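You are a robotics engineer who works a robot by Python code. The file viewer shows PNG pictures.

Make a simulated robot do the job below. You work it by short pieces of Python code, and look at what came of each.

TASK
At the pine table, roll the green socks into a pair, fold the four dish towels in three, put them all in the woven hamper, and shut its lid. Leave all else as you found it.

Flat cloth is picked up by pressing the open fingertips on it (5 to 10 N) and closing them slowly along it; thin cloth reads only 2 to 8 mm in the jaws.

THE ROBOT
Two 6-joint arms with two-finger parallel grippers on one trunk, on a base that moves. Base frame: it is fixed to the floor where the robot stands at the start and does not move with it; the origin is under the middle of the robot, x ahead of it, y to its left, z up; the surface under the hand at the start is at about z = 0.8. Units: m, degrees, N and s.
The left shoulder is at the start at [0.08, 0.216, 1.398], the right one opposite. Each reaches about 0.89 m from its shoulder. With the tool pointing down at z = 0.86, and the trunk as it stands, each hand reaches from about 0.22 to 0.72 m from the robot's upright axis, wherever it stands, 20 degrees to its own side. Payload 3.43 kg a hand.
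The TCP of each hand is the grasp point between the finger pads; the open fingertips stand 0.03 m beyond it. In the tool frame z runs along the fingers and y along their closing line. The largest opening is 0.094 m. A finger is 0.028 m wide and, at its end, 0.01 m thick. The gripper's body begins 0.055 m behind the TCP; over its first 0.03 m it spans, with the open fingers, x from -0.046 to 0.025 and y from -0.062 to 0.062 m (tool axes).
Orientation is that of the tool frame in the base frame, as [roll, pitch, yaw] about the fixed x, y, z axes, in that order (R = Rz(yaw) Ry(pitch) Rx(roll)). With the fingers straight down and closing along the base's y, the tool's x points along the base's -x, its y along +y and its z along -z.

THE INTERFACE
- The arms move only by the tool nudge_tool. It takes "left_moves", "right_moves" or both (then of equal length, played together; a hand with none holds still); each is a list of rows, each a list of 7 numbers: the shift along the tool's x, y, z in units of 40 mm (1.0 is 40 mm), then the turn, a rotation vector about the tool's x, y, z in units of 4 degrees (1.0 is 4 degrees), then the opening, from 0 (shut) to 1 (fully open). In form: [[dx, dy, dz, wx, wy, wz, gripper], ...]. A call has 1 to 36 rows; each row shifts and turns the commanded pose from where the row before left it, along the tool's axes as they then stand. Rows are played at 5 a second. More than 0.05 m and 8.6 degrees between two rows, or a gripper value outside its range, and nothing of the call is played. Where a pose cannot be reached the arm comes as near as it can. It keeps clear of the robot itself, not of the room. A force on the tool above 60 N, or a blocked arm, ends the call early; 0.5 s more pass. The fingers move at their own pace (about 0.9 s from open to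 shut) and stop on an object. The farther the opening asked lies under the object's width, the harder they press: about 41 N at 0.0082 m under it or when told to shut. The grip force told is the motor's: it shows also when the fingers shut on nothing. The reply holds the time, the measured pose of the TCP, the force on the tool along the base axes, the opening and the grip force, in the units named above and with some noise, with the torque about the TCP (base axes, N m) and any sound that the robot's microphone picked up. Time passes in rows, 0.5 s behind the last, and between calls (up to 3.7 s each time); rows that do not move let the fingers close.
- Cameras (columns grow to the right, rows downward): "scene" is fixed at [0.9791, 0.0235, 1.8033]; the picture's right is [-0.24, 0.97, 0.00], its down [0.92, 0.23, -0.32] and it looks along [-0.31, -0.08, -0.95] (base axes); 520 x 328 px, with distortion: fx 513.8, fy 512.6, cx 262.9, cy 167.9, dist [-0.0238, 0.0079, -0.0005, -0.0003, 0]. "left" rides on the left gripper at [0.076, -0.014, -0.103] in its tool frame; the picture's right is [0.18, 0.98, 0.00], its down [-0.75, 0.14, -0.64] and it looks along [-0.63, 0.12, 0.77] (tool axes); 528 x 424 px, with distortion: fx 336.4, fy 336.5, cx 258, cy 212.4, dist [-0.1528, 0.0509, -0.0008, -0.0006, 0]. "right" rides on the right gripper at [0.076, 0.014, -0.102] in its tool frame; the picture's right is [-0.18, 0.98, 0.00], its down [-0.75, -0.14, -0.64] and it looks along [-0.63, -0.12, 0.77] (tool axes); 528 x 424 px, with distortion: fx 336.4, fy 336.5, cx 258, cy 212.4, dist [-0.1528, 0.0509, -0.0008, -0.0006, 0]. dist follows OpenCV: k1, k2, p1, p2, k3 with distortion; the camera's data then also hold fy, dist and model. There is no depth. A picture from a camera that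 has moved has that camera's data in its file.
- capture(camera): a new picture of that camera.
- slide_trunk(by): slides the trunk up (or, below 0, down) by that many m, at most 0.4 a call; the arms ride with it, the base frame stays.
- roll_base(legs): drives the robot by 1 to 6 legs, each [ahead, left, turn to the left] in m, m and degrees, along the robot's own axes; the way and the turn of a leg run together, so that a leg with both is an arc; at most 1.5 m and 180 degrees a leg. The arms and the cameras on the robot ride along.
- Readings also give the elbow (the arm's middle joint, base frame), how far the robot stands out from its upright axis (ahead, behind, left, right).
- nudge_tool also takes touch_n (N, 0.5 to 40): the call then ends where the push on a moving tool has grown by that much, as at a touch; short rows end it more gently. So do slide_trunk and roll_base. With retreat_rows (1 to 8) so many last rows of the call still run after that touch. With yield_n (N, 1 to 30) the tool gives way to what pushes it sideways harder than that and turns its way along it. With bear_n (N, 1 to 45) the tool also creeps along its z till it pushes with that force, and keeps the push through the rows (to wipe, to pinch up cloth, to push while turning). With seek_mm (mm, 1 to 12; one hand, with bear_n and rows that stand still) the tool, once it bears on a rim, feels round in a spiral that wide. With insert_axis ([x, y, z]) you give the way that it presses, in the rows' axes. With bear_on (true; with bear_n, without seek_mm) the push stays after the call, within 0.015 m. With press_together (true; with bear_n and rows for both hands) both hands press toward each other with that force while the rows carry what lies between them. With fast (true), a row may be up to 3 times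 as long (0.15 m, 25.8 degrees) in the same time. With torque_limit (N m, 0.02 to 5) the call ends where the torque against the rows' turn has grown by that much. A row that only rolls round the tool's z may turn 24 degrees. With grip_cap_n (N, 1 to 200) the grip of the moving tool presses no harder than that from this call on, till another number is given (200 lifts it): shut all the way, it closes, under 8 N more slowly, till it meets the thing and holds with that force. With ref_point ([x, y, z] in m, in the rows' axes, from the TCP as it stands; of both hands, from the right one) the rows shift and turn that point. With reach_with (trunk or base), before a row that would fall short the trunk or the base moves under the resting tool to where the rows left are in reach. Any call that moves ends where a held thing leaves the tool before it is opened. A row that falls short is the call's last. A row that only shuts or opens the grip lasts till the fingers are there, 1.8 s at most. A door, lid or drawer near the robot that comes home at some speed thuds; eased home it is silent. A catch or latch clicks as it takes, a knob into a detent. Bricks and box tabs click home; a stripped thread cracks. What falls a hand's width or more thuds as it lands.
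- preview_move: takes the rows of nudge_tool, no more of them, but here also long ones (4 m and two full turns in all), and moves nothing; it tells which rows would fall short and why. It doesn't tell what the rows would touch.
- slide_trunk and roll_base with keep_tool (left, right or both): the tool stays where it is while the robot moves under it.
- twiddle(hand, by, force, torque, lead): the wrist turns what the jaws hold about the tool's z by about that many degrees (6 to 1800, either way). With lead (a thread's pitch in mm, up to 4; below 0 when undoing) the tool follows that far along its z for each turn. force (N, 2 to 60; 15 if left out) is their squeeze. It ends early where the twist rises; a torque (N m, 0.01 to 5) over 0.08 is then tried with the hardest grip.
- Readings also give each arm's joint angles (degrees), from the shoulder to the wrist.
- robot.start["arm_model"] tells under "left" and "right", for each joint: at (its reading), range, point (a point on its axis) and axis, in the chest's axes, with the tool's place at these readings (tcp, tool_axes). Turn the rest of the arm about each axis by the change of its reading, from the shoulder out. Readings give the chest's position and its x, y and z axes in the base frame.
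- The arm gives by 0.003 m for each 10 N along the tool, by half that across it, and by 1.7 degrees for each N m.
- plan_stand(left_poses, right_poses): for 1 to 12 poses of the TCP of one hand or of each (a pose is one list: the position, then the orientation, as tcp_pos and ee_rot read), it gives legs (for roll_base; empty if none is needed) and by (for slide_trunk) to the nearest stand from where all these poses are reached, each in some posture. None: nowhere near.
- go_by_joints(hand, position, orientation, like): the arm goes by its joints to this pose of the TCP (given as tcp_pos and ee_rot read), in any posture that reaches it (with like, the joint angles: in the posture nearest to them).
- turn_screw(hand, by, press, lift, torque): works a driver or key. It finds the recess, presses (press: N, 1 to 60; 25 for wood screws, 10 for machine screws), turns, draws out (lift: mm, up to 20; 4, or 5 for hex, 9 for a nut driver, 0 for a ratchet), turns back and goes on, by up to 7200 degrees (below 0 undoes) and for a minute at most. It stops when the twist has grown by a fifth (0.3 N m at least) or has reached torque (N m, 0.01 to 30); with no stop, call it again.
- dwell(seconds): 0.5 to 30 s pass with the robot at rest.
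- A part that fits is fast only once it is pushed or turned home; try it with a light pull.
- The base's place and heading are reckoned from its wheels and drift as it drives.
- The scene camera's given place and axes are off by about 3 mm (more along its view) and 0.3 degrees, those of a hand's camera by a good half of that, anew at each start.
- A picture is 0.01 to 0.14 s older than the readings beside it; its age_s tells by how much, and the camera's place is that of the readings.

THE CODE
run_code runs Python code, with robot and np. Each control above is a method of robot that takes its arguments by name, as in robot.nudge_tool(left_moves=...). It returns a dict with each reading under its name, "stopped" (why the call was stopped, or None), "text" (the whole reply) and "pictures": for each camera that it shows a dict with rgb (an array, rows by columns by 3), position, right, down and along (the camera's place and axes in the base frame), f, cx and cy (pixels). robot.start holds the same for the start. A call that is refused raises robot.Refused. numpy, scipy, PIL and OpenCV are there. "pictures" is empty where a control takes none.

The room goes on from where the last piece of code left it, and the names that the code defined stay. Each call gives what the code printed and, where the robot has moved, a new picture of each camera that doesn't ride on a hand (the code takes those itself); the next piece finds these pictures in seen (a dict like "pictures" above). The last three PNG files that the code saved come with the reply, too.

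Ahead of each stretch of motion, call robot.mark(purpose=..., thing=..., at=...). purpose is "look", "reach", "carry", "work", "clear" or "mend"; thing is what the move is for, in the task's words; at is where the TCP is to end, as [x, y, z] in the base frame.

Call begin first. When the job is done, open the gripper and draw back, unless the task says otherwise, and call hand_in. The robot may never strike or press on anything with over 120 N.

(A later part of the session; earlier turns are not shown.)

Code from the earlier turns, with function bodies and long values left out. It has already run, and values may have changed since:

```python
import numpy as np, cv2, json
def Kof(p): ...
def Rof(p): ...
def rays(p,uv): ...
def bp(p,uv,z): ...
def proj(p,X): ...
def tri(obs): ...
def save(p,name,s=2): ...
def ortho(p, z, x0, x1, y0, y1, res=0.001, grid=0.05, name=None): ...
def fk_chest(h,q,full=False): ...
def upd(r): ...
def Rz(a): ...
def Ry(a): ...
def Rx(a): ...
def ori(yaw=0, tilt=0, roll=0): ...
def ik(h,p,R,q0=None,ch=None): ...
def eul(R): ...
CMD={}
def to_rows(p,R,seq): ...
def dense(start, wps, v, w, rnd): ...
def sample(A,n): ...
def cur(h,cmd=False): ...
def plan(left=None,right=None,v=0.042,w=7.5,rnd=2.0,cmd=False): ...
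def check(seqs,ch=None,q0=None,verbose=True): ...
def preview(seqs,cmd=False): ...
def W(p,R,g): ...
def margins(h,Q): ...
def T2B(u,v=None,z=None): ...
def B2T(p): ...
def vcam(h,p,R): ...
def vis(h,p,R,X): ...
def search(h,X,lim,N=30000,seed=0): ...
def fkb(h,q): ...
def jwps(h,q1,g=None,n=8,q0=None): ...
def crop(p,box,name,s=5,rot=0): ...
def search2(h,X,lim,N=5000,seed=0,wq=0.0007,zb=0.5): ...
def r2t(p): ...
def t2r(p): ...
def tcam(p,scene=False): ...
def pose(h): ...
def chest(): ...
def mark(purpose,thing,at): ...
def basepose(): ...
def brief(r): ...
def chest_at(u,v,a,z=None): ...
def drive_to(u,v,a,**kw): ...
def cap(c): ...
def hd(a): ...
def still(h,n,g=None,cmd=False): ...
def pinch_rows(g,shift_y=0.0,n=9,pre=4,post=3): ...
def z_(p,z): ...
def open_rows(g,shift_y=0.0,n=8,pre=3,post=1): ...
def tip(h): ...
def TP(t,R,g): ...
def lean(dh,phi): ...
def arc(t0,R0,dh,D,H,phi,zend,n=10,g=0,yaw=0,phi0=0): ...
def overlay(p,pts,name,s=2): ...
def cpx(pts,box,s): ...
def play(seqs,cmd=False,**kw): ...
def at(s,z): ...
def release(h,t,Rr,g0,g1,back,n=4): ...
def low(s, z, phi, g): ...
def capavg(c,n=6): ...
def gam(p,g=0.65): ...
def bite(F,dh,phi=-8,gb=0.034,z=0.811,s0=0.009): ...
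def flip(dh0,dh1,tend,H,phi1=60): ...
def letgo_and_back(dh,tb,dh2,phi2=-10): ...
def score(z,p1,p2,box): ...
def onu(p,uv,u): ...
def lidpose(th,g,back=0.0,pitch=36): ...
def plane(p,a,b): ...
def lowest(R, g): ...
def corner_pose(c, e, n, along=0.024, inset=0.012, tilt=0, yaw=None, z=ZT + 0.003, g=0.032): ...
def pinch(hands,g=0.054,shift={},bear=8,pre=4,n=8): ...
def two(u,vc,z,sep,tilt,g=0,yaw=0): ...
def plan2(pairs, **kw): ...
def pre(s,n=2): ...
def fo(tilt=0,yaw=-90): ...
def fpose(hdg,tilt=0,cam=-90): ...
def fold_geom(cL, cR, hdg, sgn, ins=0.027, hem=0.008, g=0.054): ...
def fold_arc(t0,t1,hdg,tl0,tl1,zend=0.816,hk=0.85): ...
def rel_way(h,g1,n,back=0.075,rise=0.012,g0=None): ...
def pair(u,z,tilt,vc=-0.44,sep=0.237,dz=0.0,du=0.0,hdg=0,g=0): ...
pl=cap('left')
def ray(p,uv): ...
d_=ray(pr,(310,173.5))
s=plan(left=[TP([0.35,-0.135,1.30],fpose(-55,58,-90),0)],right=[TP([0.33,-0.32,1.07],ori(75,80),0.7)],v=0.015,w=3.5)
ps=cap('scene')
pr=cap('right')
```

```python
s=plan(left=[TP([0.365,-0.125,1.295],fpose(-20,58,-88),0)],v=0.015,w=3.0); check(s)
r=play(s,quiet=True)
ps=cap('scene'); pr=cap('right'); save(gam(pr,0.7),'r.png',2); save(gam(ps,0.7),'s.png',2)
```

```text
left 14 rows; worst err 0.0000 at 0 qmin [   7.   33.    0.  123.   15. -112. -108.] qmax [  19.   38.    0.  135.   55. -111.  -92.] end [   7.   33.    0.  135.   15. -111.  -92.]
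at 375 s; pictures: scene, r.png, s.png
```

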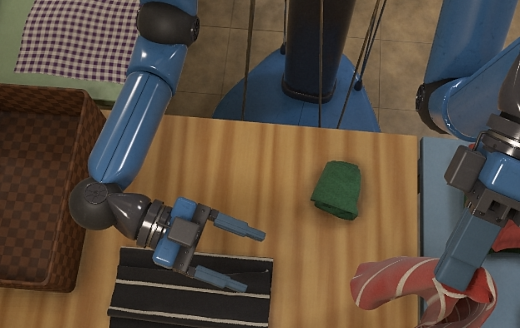

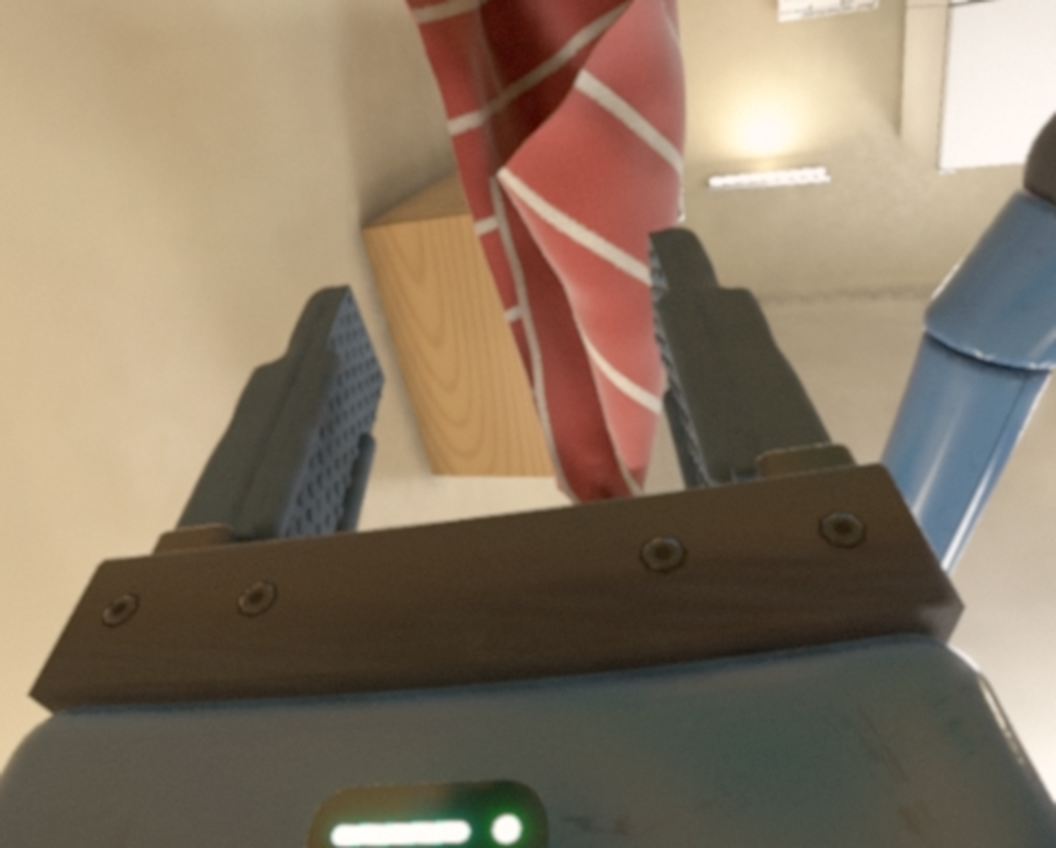

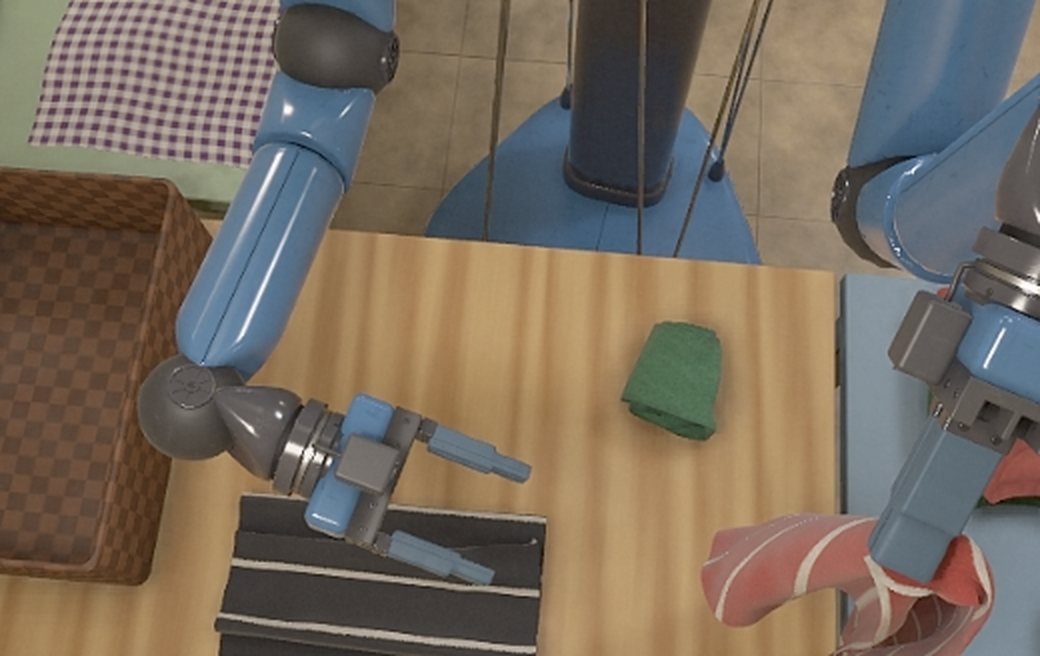

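```python
print(bp(ps,(337,315),0.89))
r=upd(robot.slide_trunk(by=0.10)); CMD.clear()
mark('reach','red dish towel',[0.37,-0.33,1.0])
s=plan(left=[TP([0.335,-0.135,1.395],fpose(-55,60,-90),0)],right=[TP([0.36,-0.31,1.0],ori(85,85),0.55)],v=0.018,w=3.5); check(s)
r=play(s)
r=upd(robot.dwell(seconds=0.8))
ps=cap('scene'); pr=cap('right'); save(gam(pr,0.7),'r.png',2); save(gam(ps,0.7),'s.png',2)
```

```text
[[ 0.3837 -0.1724  0.89  ]]
left 13 rows; worst err 0.0000 at 12 qmin [   7.   33.    0.  126.   17. -111. -108.] qmax [  21.   35.    0.  135.   58. -110.  -92.] end [  21.   35.    0.  126.   58. -111. -108.]
right 13 rows; worst err 0.0413 at 12 qmin [  -2.   24.    0.   12.   79.  -87. -123.] qmax [ -1.  46.   0.  76.  84. -81. -78.] end [  -2.   44.    0.   12.   83.  -81. -123.]
right hand would fall short: row 9, 10, 11, 12, 13 (row 9: the arm is stretched; short by 0.012 m and 1.0 degrees; the last pose is in reach with the trunk moved by -0.2 m; with reach_with the robot looks for a place from which the rows are in reach)
Traceback (most recent call last):
  File "code129", line 5, in <module>
    r=play(s)
  File "code38", line 6, in play
    if 'every row is in reach' not in t and not kw.get('force'): print(t); raise RuntimeError('preview')
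                                                                           ^^^^^^^^^^^^^^^^^^^^^^^^^^^^^
RuntimeError: preview
at 377 s; pictures: scene
```

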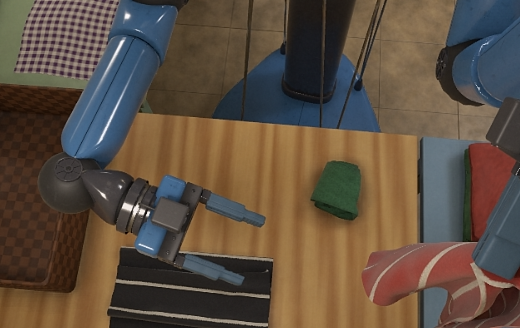

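```python
s=plan(left=[TP([0.285,-0.16,1.45],fpose(-58,68,-90),0)],right=[TP([0.295,-0.335,1.06],ori(80,85),0.55)],v=0.015,w=3.5); check(s)
r=play(s)
r=upd(robot.dwell(seconds=0.8))
ps=cap('scene'); pr=cap('right'); save(gam(pr,0.7),'r.png',2); save(gam(ps,0.7),'s.png',2)
```

```text
left 14 rows; worst err 0.0000 at 0 qmin [   7.   33.    0.  135.   17. -111.  -98.] qmax [  21.   37.    0.  137.   67. -109.  -92.] end [  21.   37.    0.  135.   67. -109.  -98.]
right 14 rows; worst err 0.0000 at 10 qmin [  -1.   23.    0.   52.   79.  -91. -103.] qmax [  2.  25.   0.  77.  85. -87. -78.] end [   2.   25.    0.   52.   85.  -91. -103.]
t 380.6 stopped: None
  left [ 0.2709 -0.1363  1.4612] z [ 0.5  -0.78 -0.37] y [ 0.2  -0.31  0.93] F [ 3.4 -2.6 -4. ] gap 0.0023 gf 41.7 q [21, 36, 0, 135, 66, -109, -98]
  right [ 0.29   -0.3641  1.0628] z [ 0.17  0.98 -0.09] y [-0.98  0.17 -0.  ] F [-0.6 -1.6  0.3] gap 0.0519 gf 0.0 q [2, 25, 0, 53, 85, -91, -102]
  base [-0.265 -0.238 -9.7  ] chest z 1.4981
at 383 s; pictures: scene, r.png, s.png
```

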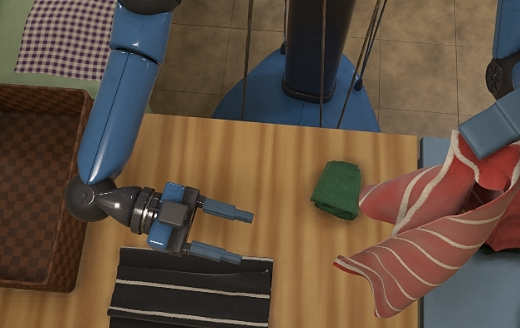

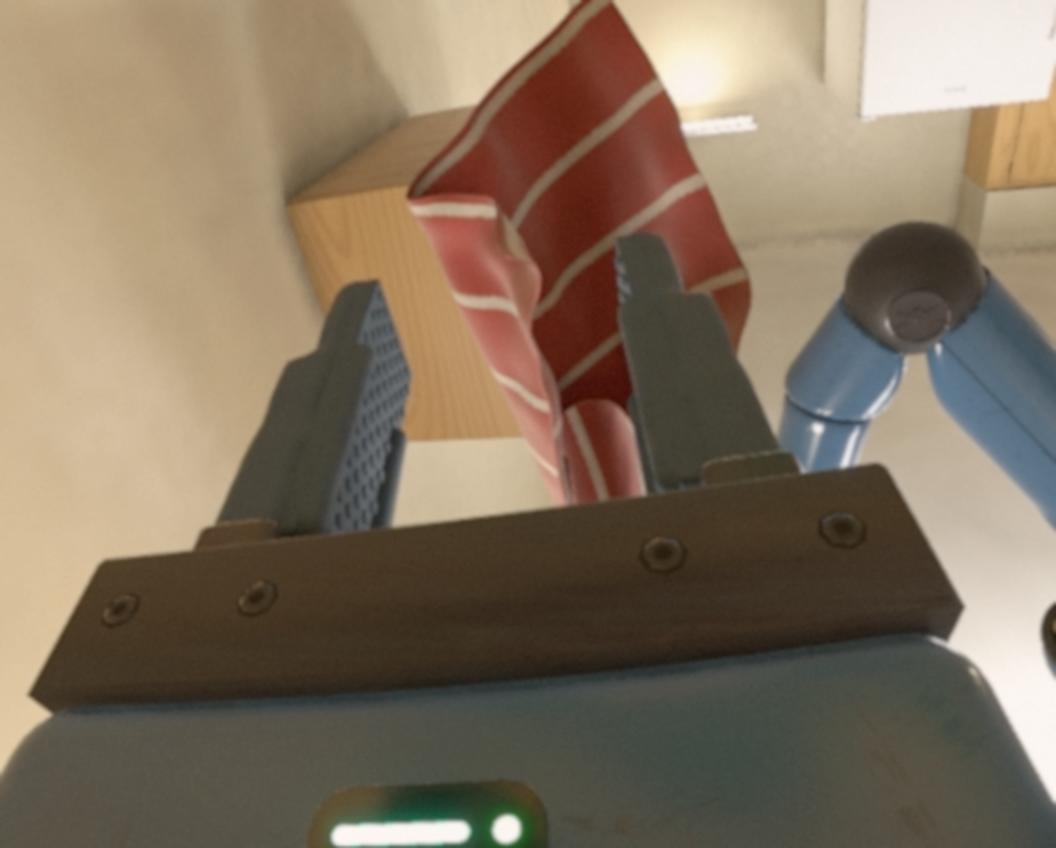

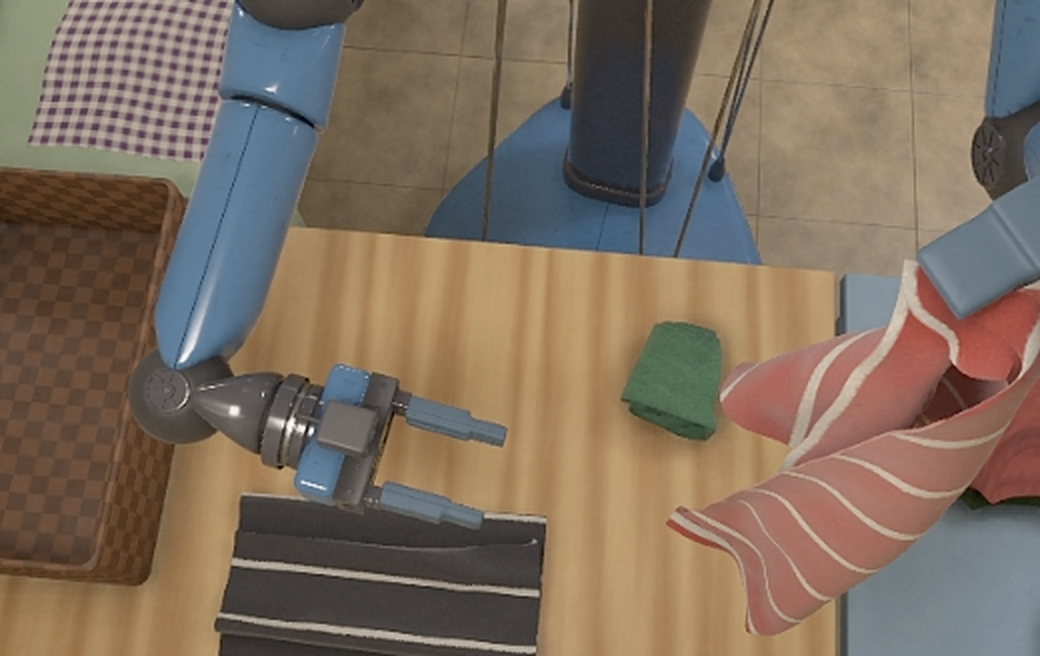

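```python
ps=cap('scene'); pr=cap('right'); crop(gam(pr,0.7),(180,60,330,200),'r.png',6); crop(gam(ps,0.7),(320,220,420,325),'s.png',8)
B2=tri([(ps,(339,254)),(pr,(248,100))]); print(B2)
print(tri([(ps,(334,261)),(pr,(248,100))]))
print('hem pt',tri([(ps,(361,274)),(pr,(205,100))]),tri([(ps,(375,314)),(pr,(205,100))]))
```

```text
(array([ 0.321 , -0.2005,  1.0737]), [0.01097818045192145, 0.010978180451921407])
(array([ 0.3254, -0.2055,  1.0714]), [0.005216128609416081, 0.005216128609416115])
hem pt (array([ 0.3568, -0.1745,  1.0762]), [0.021974478966713257, 0.021974478966713173]) (array([ 0.3901, -0.1473,  1.0814]), [0.0013182693185180205, 0.0013182693185180344])
at 383 s; pictures: r.png, s.png
```

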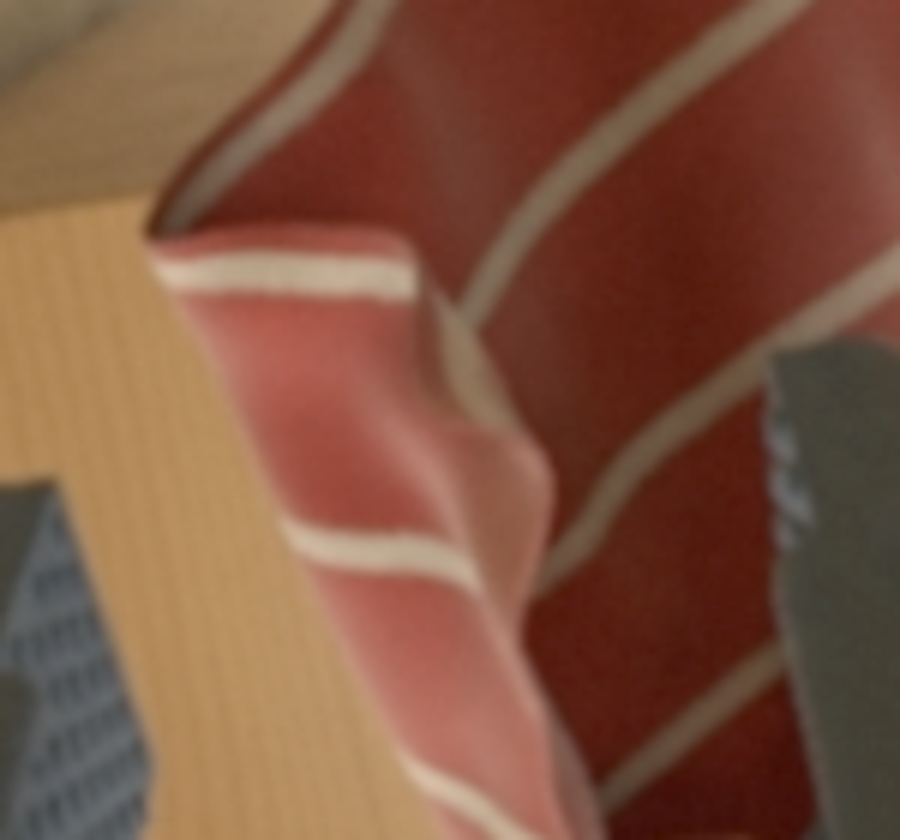

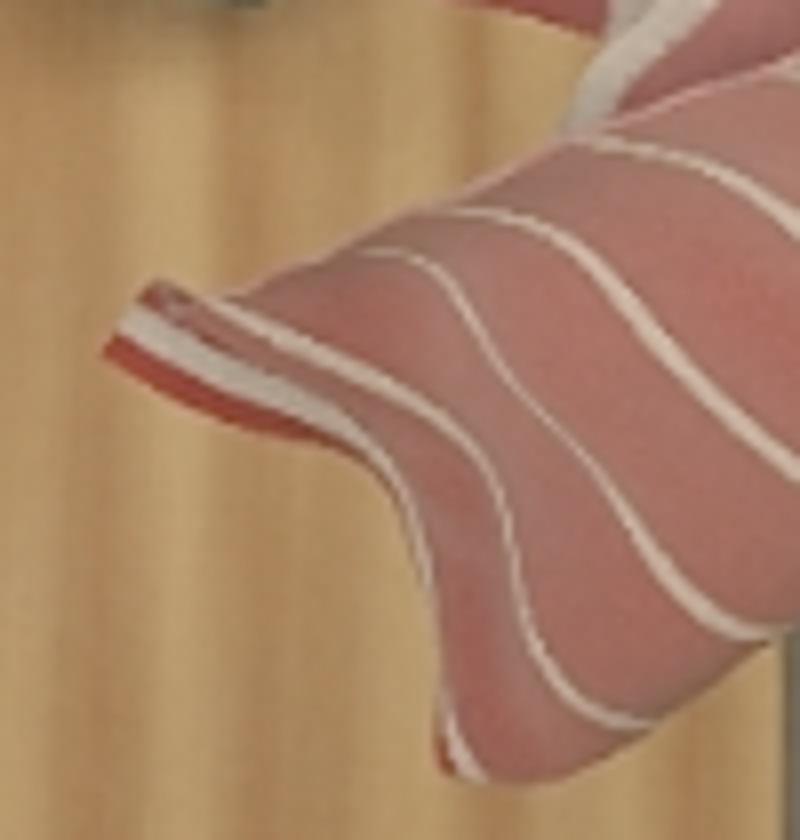

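```python
p,Rr=pose('right'); t=tip('right')
print(proj(ps,np.array([t+Rr[:,1]*0.031,t-Rr[:,1]*0.031])),'seen',(252.5,217),(241,259))
Rg=ori(76,90); tg=np.array([0.326,-0.206,1.084])+0.022*hd(76)
s=plan(right=[TP(tg-0.055*hd(76),Rg,0.5)],v=0.022,w=3.5); check(s)
r=play(s)
ps=cap('scene'); pr2=cap('right'); save(gam(pr2,0.7),'r.png',2); crop(gam(ps,0.7),(270,200,420,325),'s.png',6)
```

```text
[[250.3309 217.2126]
 [238.7846 257.6639]] seen (252.5, 217) (241, 259)
right 7 rows; worst err 0.0000 at 6 qmin [ -10.   24.    0.   53.   85.  -90. -102.] qmax [   2.   25.    0.   55.   93.  -76. -101.] end [ -10.   24.    0.   55.   93.  -76. -102.]
t 384.8 stopped: None
  left [ 0.2702 -0.1364  1.4618] z [ 0.49 -0.78 -0.37] y [ 0.2  -0.32  0.93] F [ 2.6 -2.7 -3.9] gap 0.0023 gf 41.3 q [21, 37, 0, 136, 66, -109, -98]
  right [ 0.3105 -0.2674  1.0847] z [0.24 0.97 0.01] y [-0.97  0.24 -0.  ] F [ 1.3 -1.8  0.2] gap 0.0487 gf 0.0 q [-10, 24, 0, 55, 93, -76, -102]
  base [-0.265 -0.238 -9.7  ] chest z 1.4981
at 385 s; pictures: scene, r.png, s.png
```

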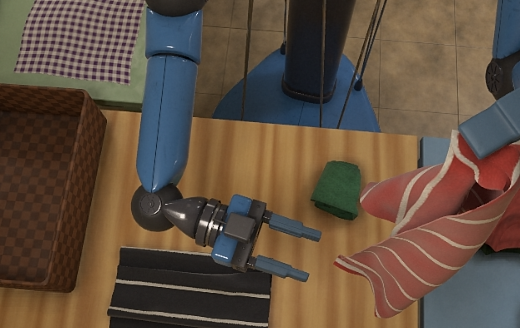

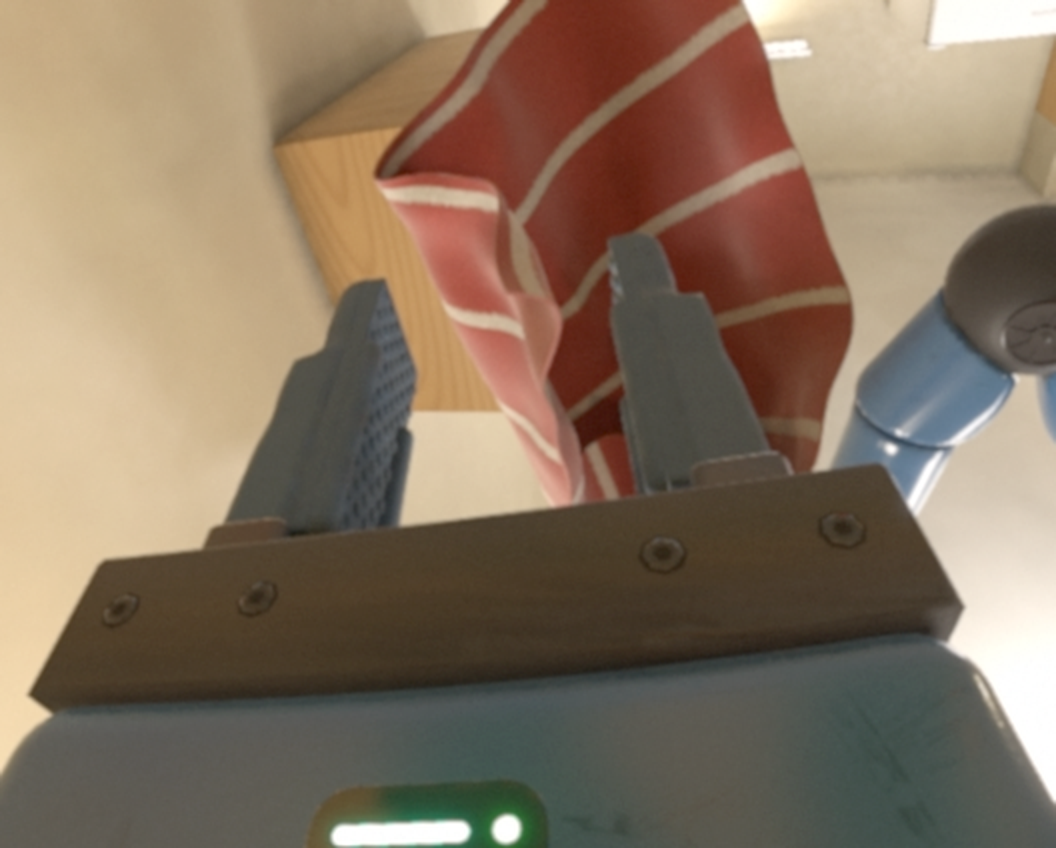

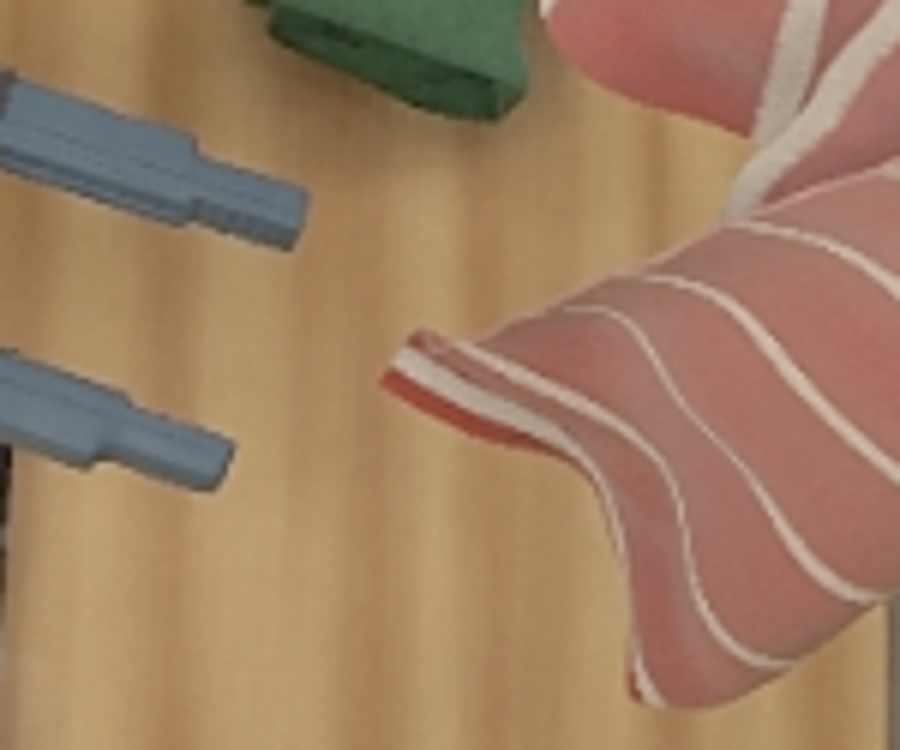

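```python
def on_plane(p,uv,x0,n):
    d=ray(p,uv); return p['position']+d*((np.array(x0)-p['position'])@n)/(d@n)
p,Rr=pose('right'); t=tip('right')
X=on_plane(pr2,(247,90),t+0.030*Rr[:,2],Rr[:,2]); print(X,(X-t)@Rr)
tg=z_(X+0.025*hd(76),X[2]+0.015); print(tg)
s={'right':[TP(t+(tg-t)*k,Rg,0.5) for k in (0.2,0.5,0.8,1.0)]+[TP(tg,Rg,g_) for g_ in (0.35,0.15,0,0,0,0)]}
r=play(s)
ps=cap('scene'); pr2=cap('right'); save(gam(pr2,0.7),'r.png',2); crop(gam(ps,0.7),(270,200,420,325),'s.png',6)
```

```text
[ 0.3267 -0.2094  1.0645] [ 0.0206 -0.0016  0.03  ]
[ 0.3327 -0.1852  1.0795]
t 388.0 stopped: None
  left [ 0.2703 -0.1363  1.4617] z [ 0.5  -0.78 -0.37] y [ 0.2  -0.31  0.93] F [ 2.6 -2.7 -3.9] gap 0.0023 gf 41.0 q [21, 37, 0, 136, 66, -109, -98]
  right [ 0.3256 -0.2143  1.0793] z [ 0.24  0.97 -0.  ] y [-0.97  0.24  0.  ] F [ 0.8 -1.5  2.3] gap 0.0009 gf 40.7 q [-16, 28, 0, 47, 95, -71, -105]
  base [-0.265 -0.238 -9.7  ] chest z 1.4981
at 388 s; pictures: scene, r.png, s.png
```

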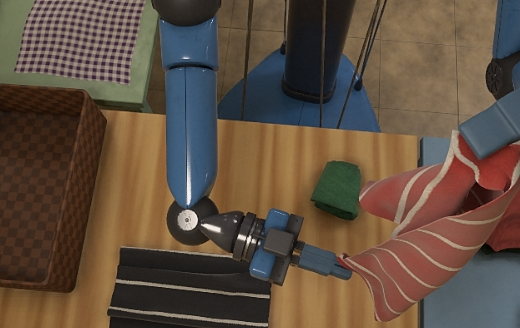

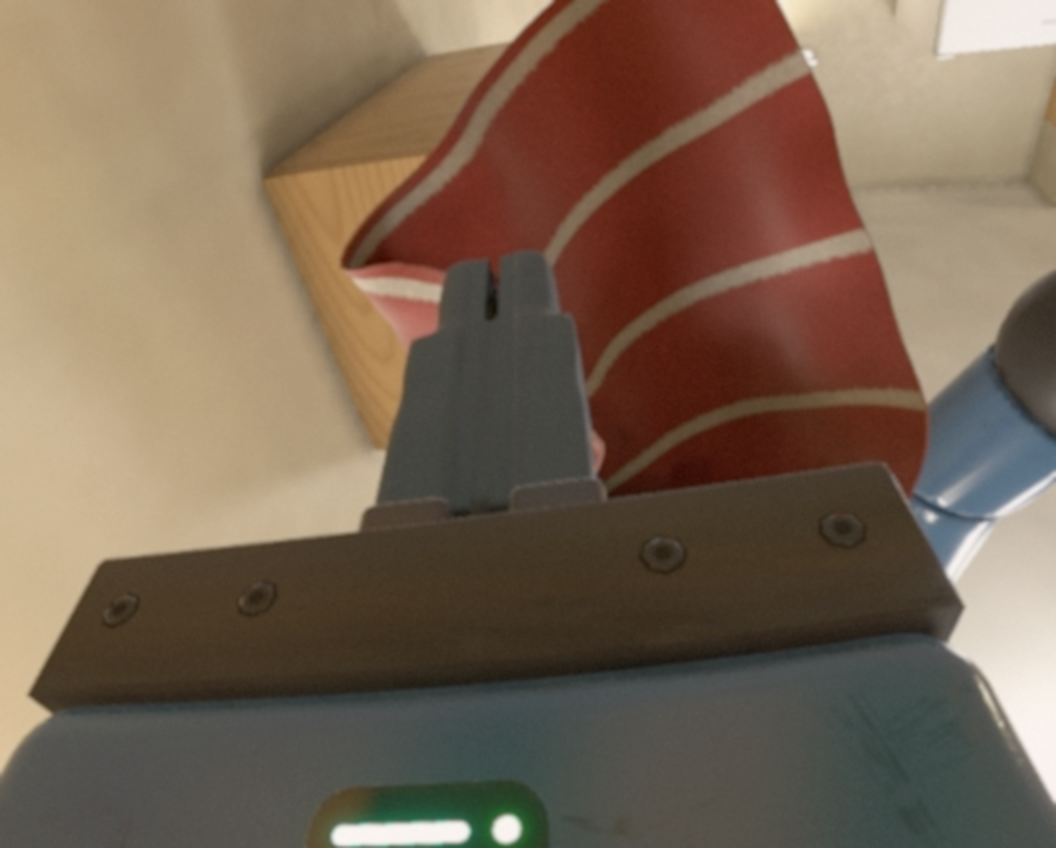

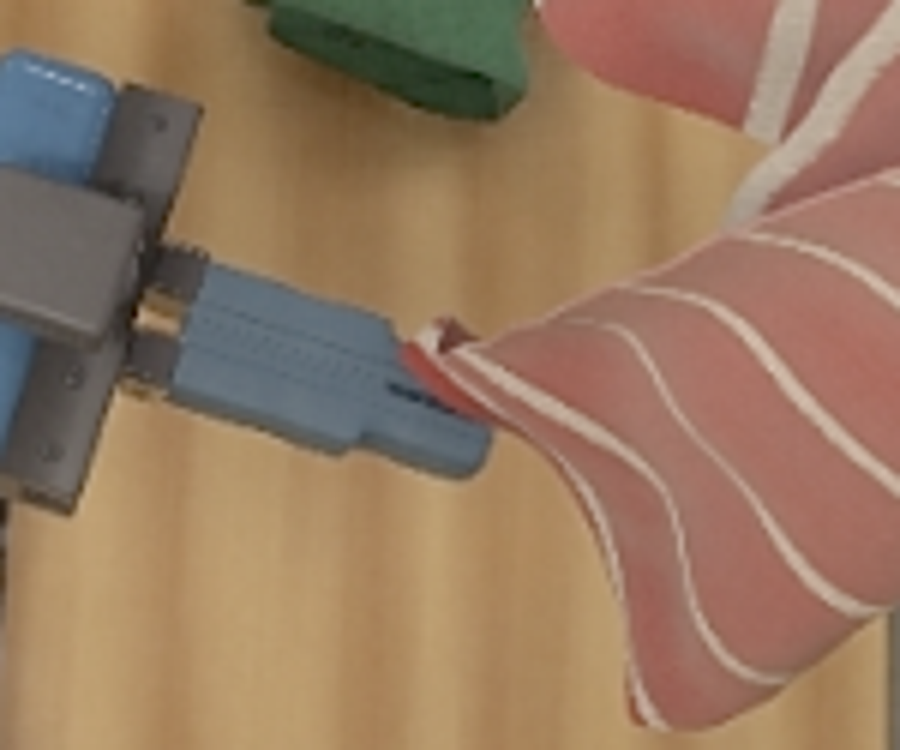

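```python
mark('work','red dish towel',[0.29,-0.28,1.395])
wl=[TP([0.32,-0.06,1.36],fpose(-50,62,-90),0),TP([0.34,-0.03,1.24],fpose(-45,55,-90),0)]
wr=[TP([0.32,-0.33,1.17],fpose(60,70,40),0),TP([0.32,-0.385,1.29],fpose(35,56,80),0)]
s=pre(plan2(list(zip(wl,wr)),v=0.03,w=6.5),1); check(s)
r=play(s)
ps=cap('scene'); pr=cap('right'); pl=cap('left'); save(gam(pr,0.7),'r.png',2); save(gam(pl,0.7),'l.png',2); save(gam(ps,0.7),'s.png',2)
```

```text
left 16 rows; worst err 0.0000 at 1 qmin [  21.   17.    0.  121.   51. -109. -129.] qmax [  32.   37.    0.  135.   66. -102.  -98.] end [  32.   17.    0.  121.   51. -102. -129.]
right 16 rows; worst err 0.0000 at 14 qmin [ -16.   15.    0.   47.   32.  -96. -106.] qmax [ -2.  28.   0. 123.  95. -71. -97.] end [  -5.   23.    0.  123.   32.  -96. -101.]
t 391.8 stopped: None
  left [ 0.3229 -0.0123  1.2576] z [ 0.58 -0.57 -0.58] y [ 0.4  -0.41  0.82] F [ 0.5 -1.4 -0.5] gap 0.0023 gf 41.1 q [32, 18, 0, 121, 50, -102, -130]
  right [ 0.2978 -0.4005  1.3065] z [ 0.68  0.48 -0.55] y [-0.55 -0.17 -0.82] F [ 0.2  1.3 -1.4] gap 0.0009 gf 40.5 q [-5, 23, 0, 123, 32, -96, -101]
  base [-0.265 -0.238 -9.7  ] chest z 1.4981
at 393 s; pictures: scene, r.png, l.png, s.png
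```

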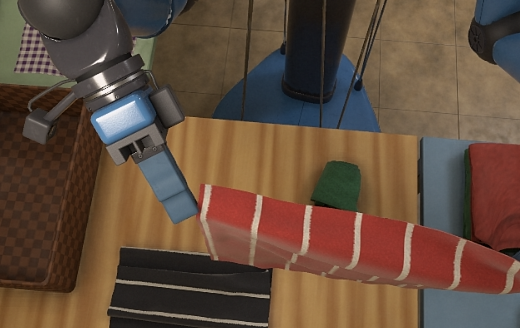

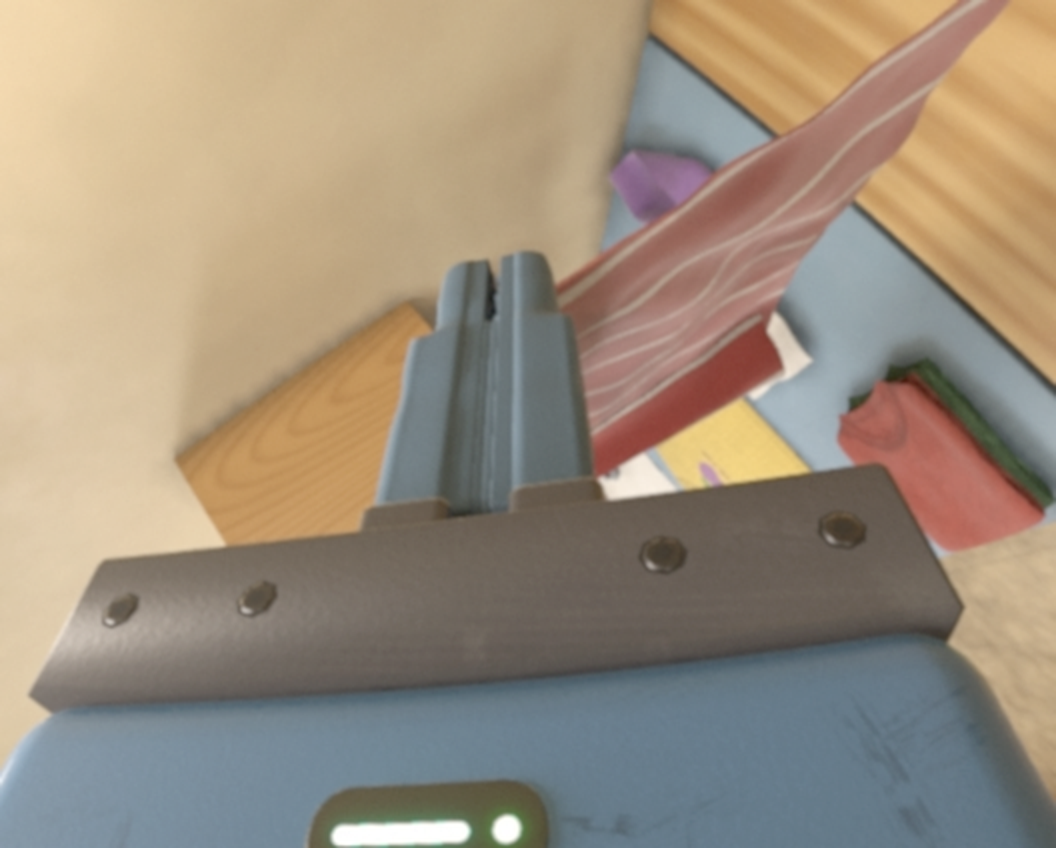

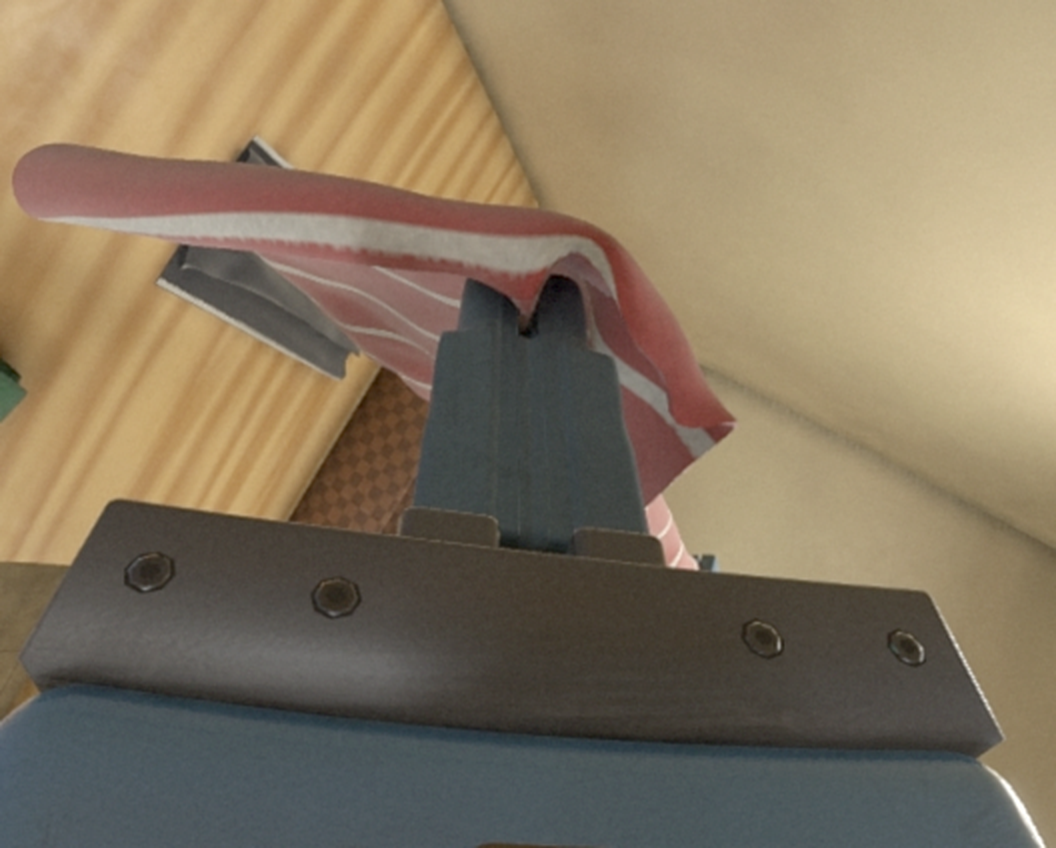

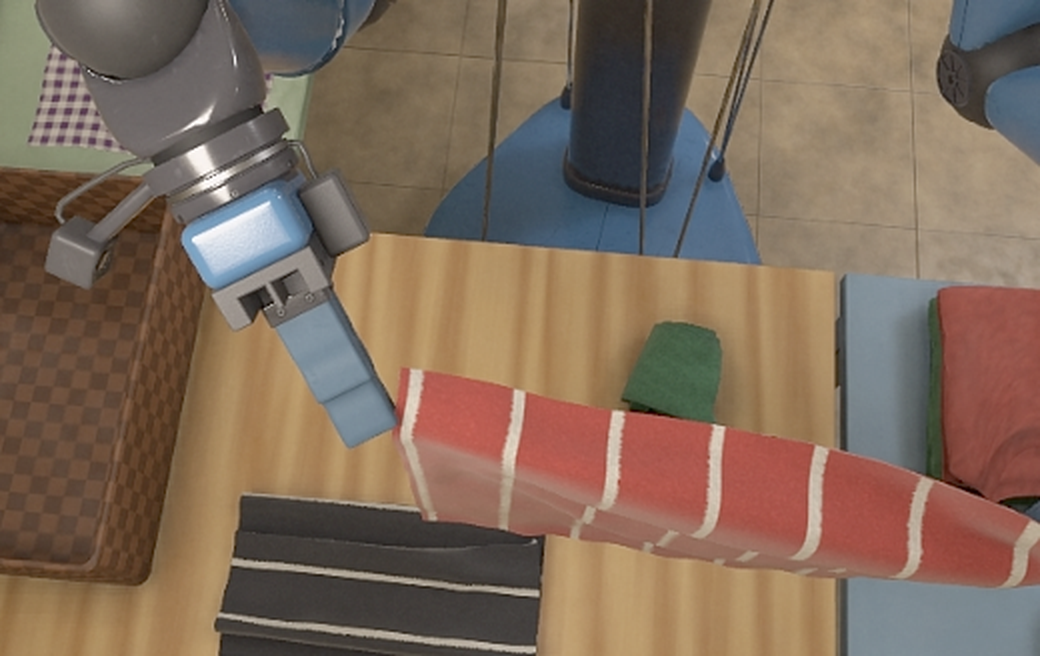

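```python
wl=[TP([0.46,-0.11,1.14],fpose(-42,56,-90),0),TP([0.52,-0.24,1.075],fpose(-45,56,-90),0),TP([0.46,-0.295,1.02],fpose(-50,56,-90),0)]
wr=[TP([0.33,-0.355,1.335],fpose(38,57,65),0),TP([0.335,-0.335,1.365],fpose(40,58,50),0),TP([0.335,-0.33,1.375],fpose(40,58,45),0)]
s=plan2(list(zip(wl,wr)),v=0.022,w=5); check(s)
print(max(np.linalg.norm((a[0]+0.03*a[1][:,2])-(b[0]+0.03*b[1][:,2])) for a,b in zip(s['left'],s['right'])))
r=play(s)
ps=cap('scene'); pr=cap('right'); pl=cap('left'); save(gam(pr,0.7),'r.png',2); save(gam(pl,0.7),'l.png',2); save(gam(ps,0.7),'s.png',2)
```

```text
left 22 rows; worst err 0.0000 at 15 qmin [  -3.   17.    0.   67.   39. -101. -143.] qmax [  31.   30.    0.  120.   50.  -50. -130.] end [  -3.   24.    0.   68.   41.  -50. -143.]
right 22 rows; worst err 0.0000 at 14 qmin [ -11.   23.    0.  120.   32. -102. -100.] qmax [ -5.  36.   0. 123.  33. -96. -60.] end [ -11.   36.    0.  120.   33. -102.  -60.]
0.3779880950506248
t 398.8 stopped: None
  left [ 0.4432 -0.2768  1.0393] z [ 0.53 -0.64 -0.56] y [ 0.36 -0.43  0.83] F [ 1.9 -1.3 -0.1] gap 0.0023 gf 40.7 q [-3, 24, 0, 68, 41, -50, -142]
  right [ 0.3164 -0.3461  1.3899] z [ 0.65  0.54 -0.53] y [-0.74  0.3  -0.6 ] F [ 0.8 -1.8 -3.4] gap 0.0009 gf 40.9 q [-11, 36, 0, 120, 33, -102, -61]
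  base [-0.265 -0.238 -9.7  ] chest z 1.4981
at 399 s; pictures: scene, r.png, l.png, s.png
```

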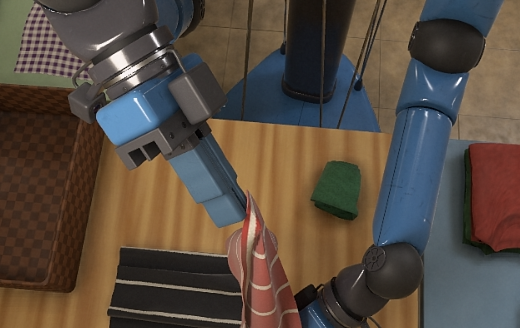

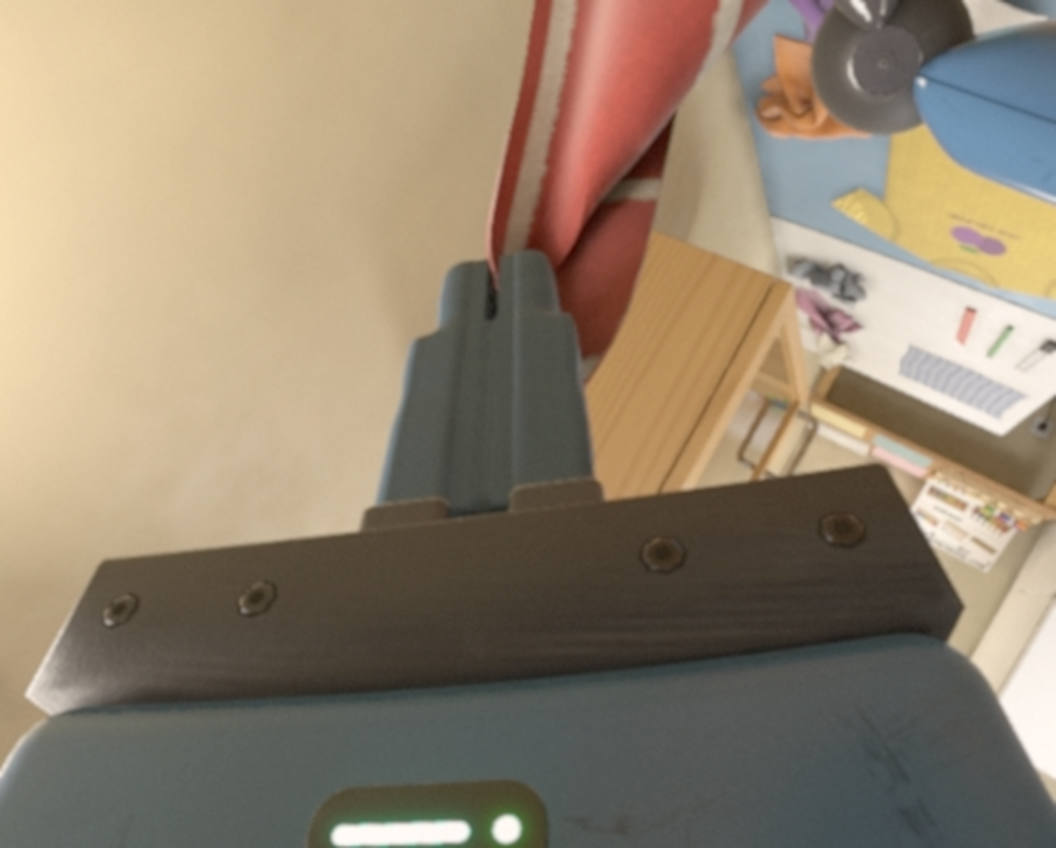

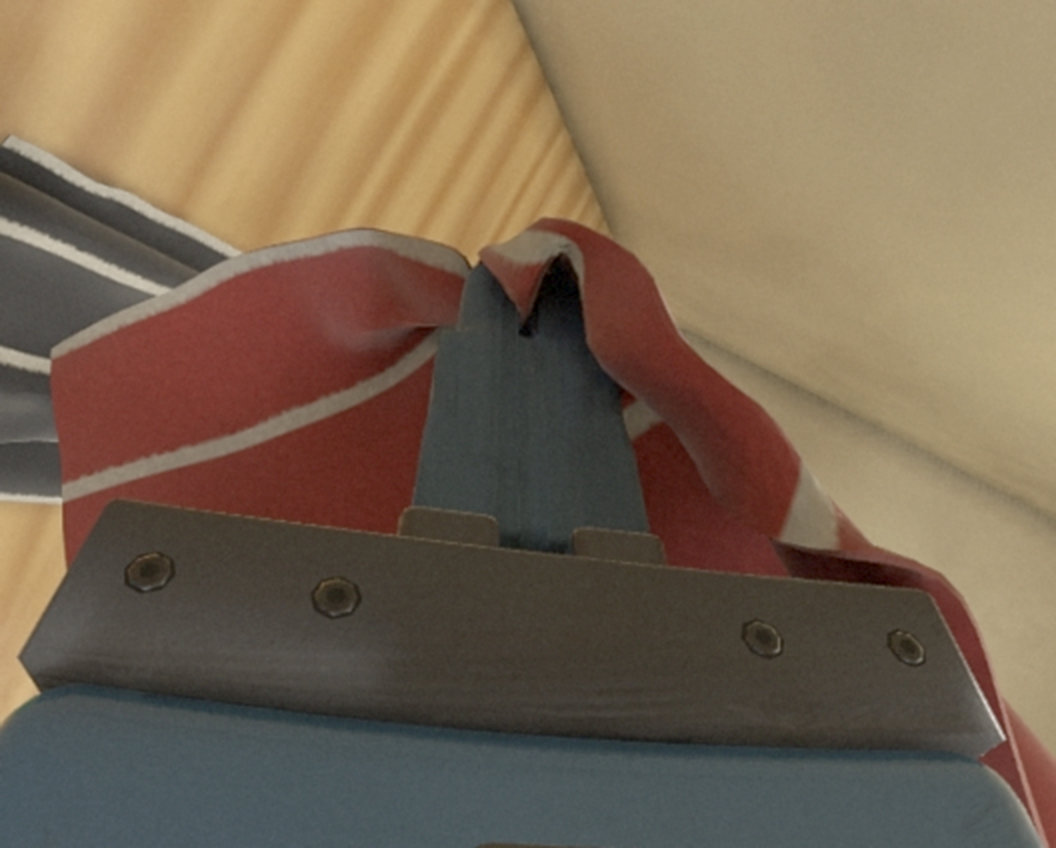

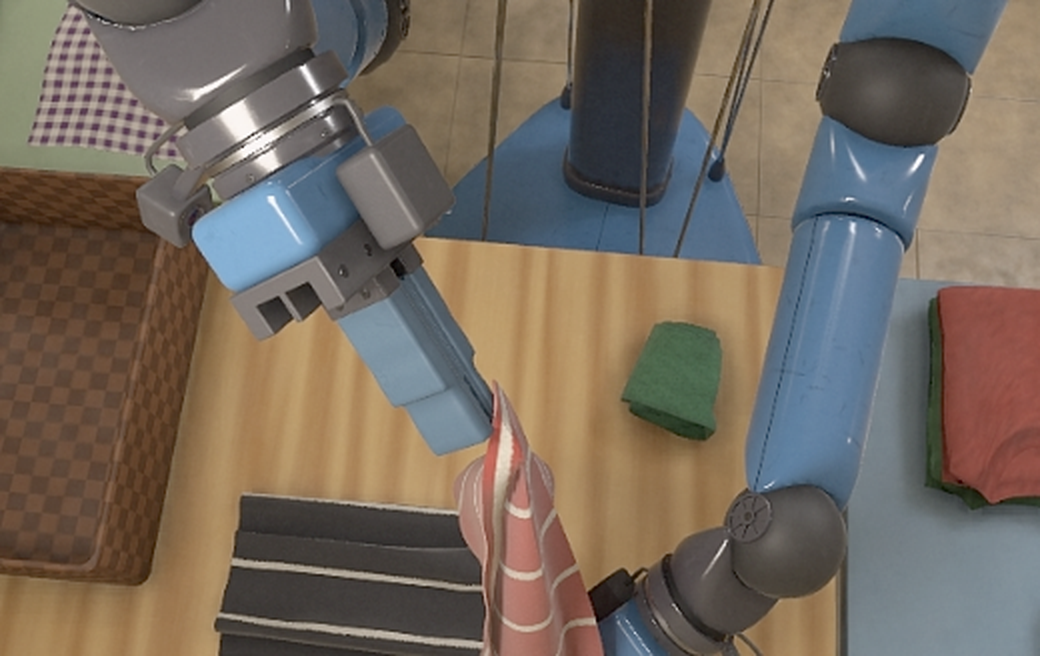

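```python
crop(gam(ps,0.7),(200,170,320,328),'s0.png',6)
mark('reach','red dish towel',[0.22,-0.17,1.10])
t,Rr=tip('left'),pose('left')[1]
s0=[TP(t,Rr,0.25),TP(t,Rr,0.4)]
s1=plan(left=[TP(t-0.05*Rr[:,2]+[0.0,0.02,0],Rr,0.4),TP([0.36,-0.14,1.08],fpose(-50,68,-50),0.5),TP([0.235,-0.17,1.10],ori(-50,85),0.5)],v=0.03,w=6.5)
s={'left':s0+s1['left']}; check(s)
r=play(s)
r=upd(robot.dwell(seconds=0.6))
ps=cap('scene'); pl=cap('left'); save(gam(pl,0.7),'l.png',2); crop(gam(ps,0.7),(170,150,370,328),'s.png',5)
```

```text
left 21 rows; worst err 0.0000 at 2 qmin [  -3.  -18.    0.   68.   41.  -68. -142.] qmax [ 22.  24.   0. 111.  83. -50. -84.] end [ 21. -18.   0. 111.  83. -62. -84.]
t 404.3 stopped: None
  left [ 0.2159 -0.1471  1.1018] z [ 0.64 -0.76 -0.08] y [ 0.77  0.64 -0.  ] F [ 2.7 -2.7 -1.9] gap 0.0461 gf 0.2 q [22, -18, 0, 111, 83, -62, -84]
  right [ 0.3162 -0.3461  1.3909] z [ 0.65  0.55 -0.53] y [-0.74  0.3  -0.6 ] F [-0.4 -1.3 -2.6] gap 0.0009 gf 41.2 q [-11, 36, 0, 120, 33, -102, -61]
  base [-0.265 -0.238 -9.7  ] chest z 1.4981
at 406 s; pictures: scene, s0.png, l.png, s.png
```

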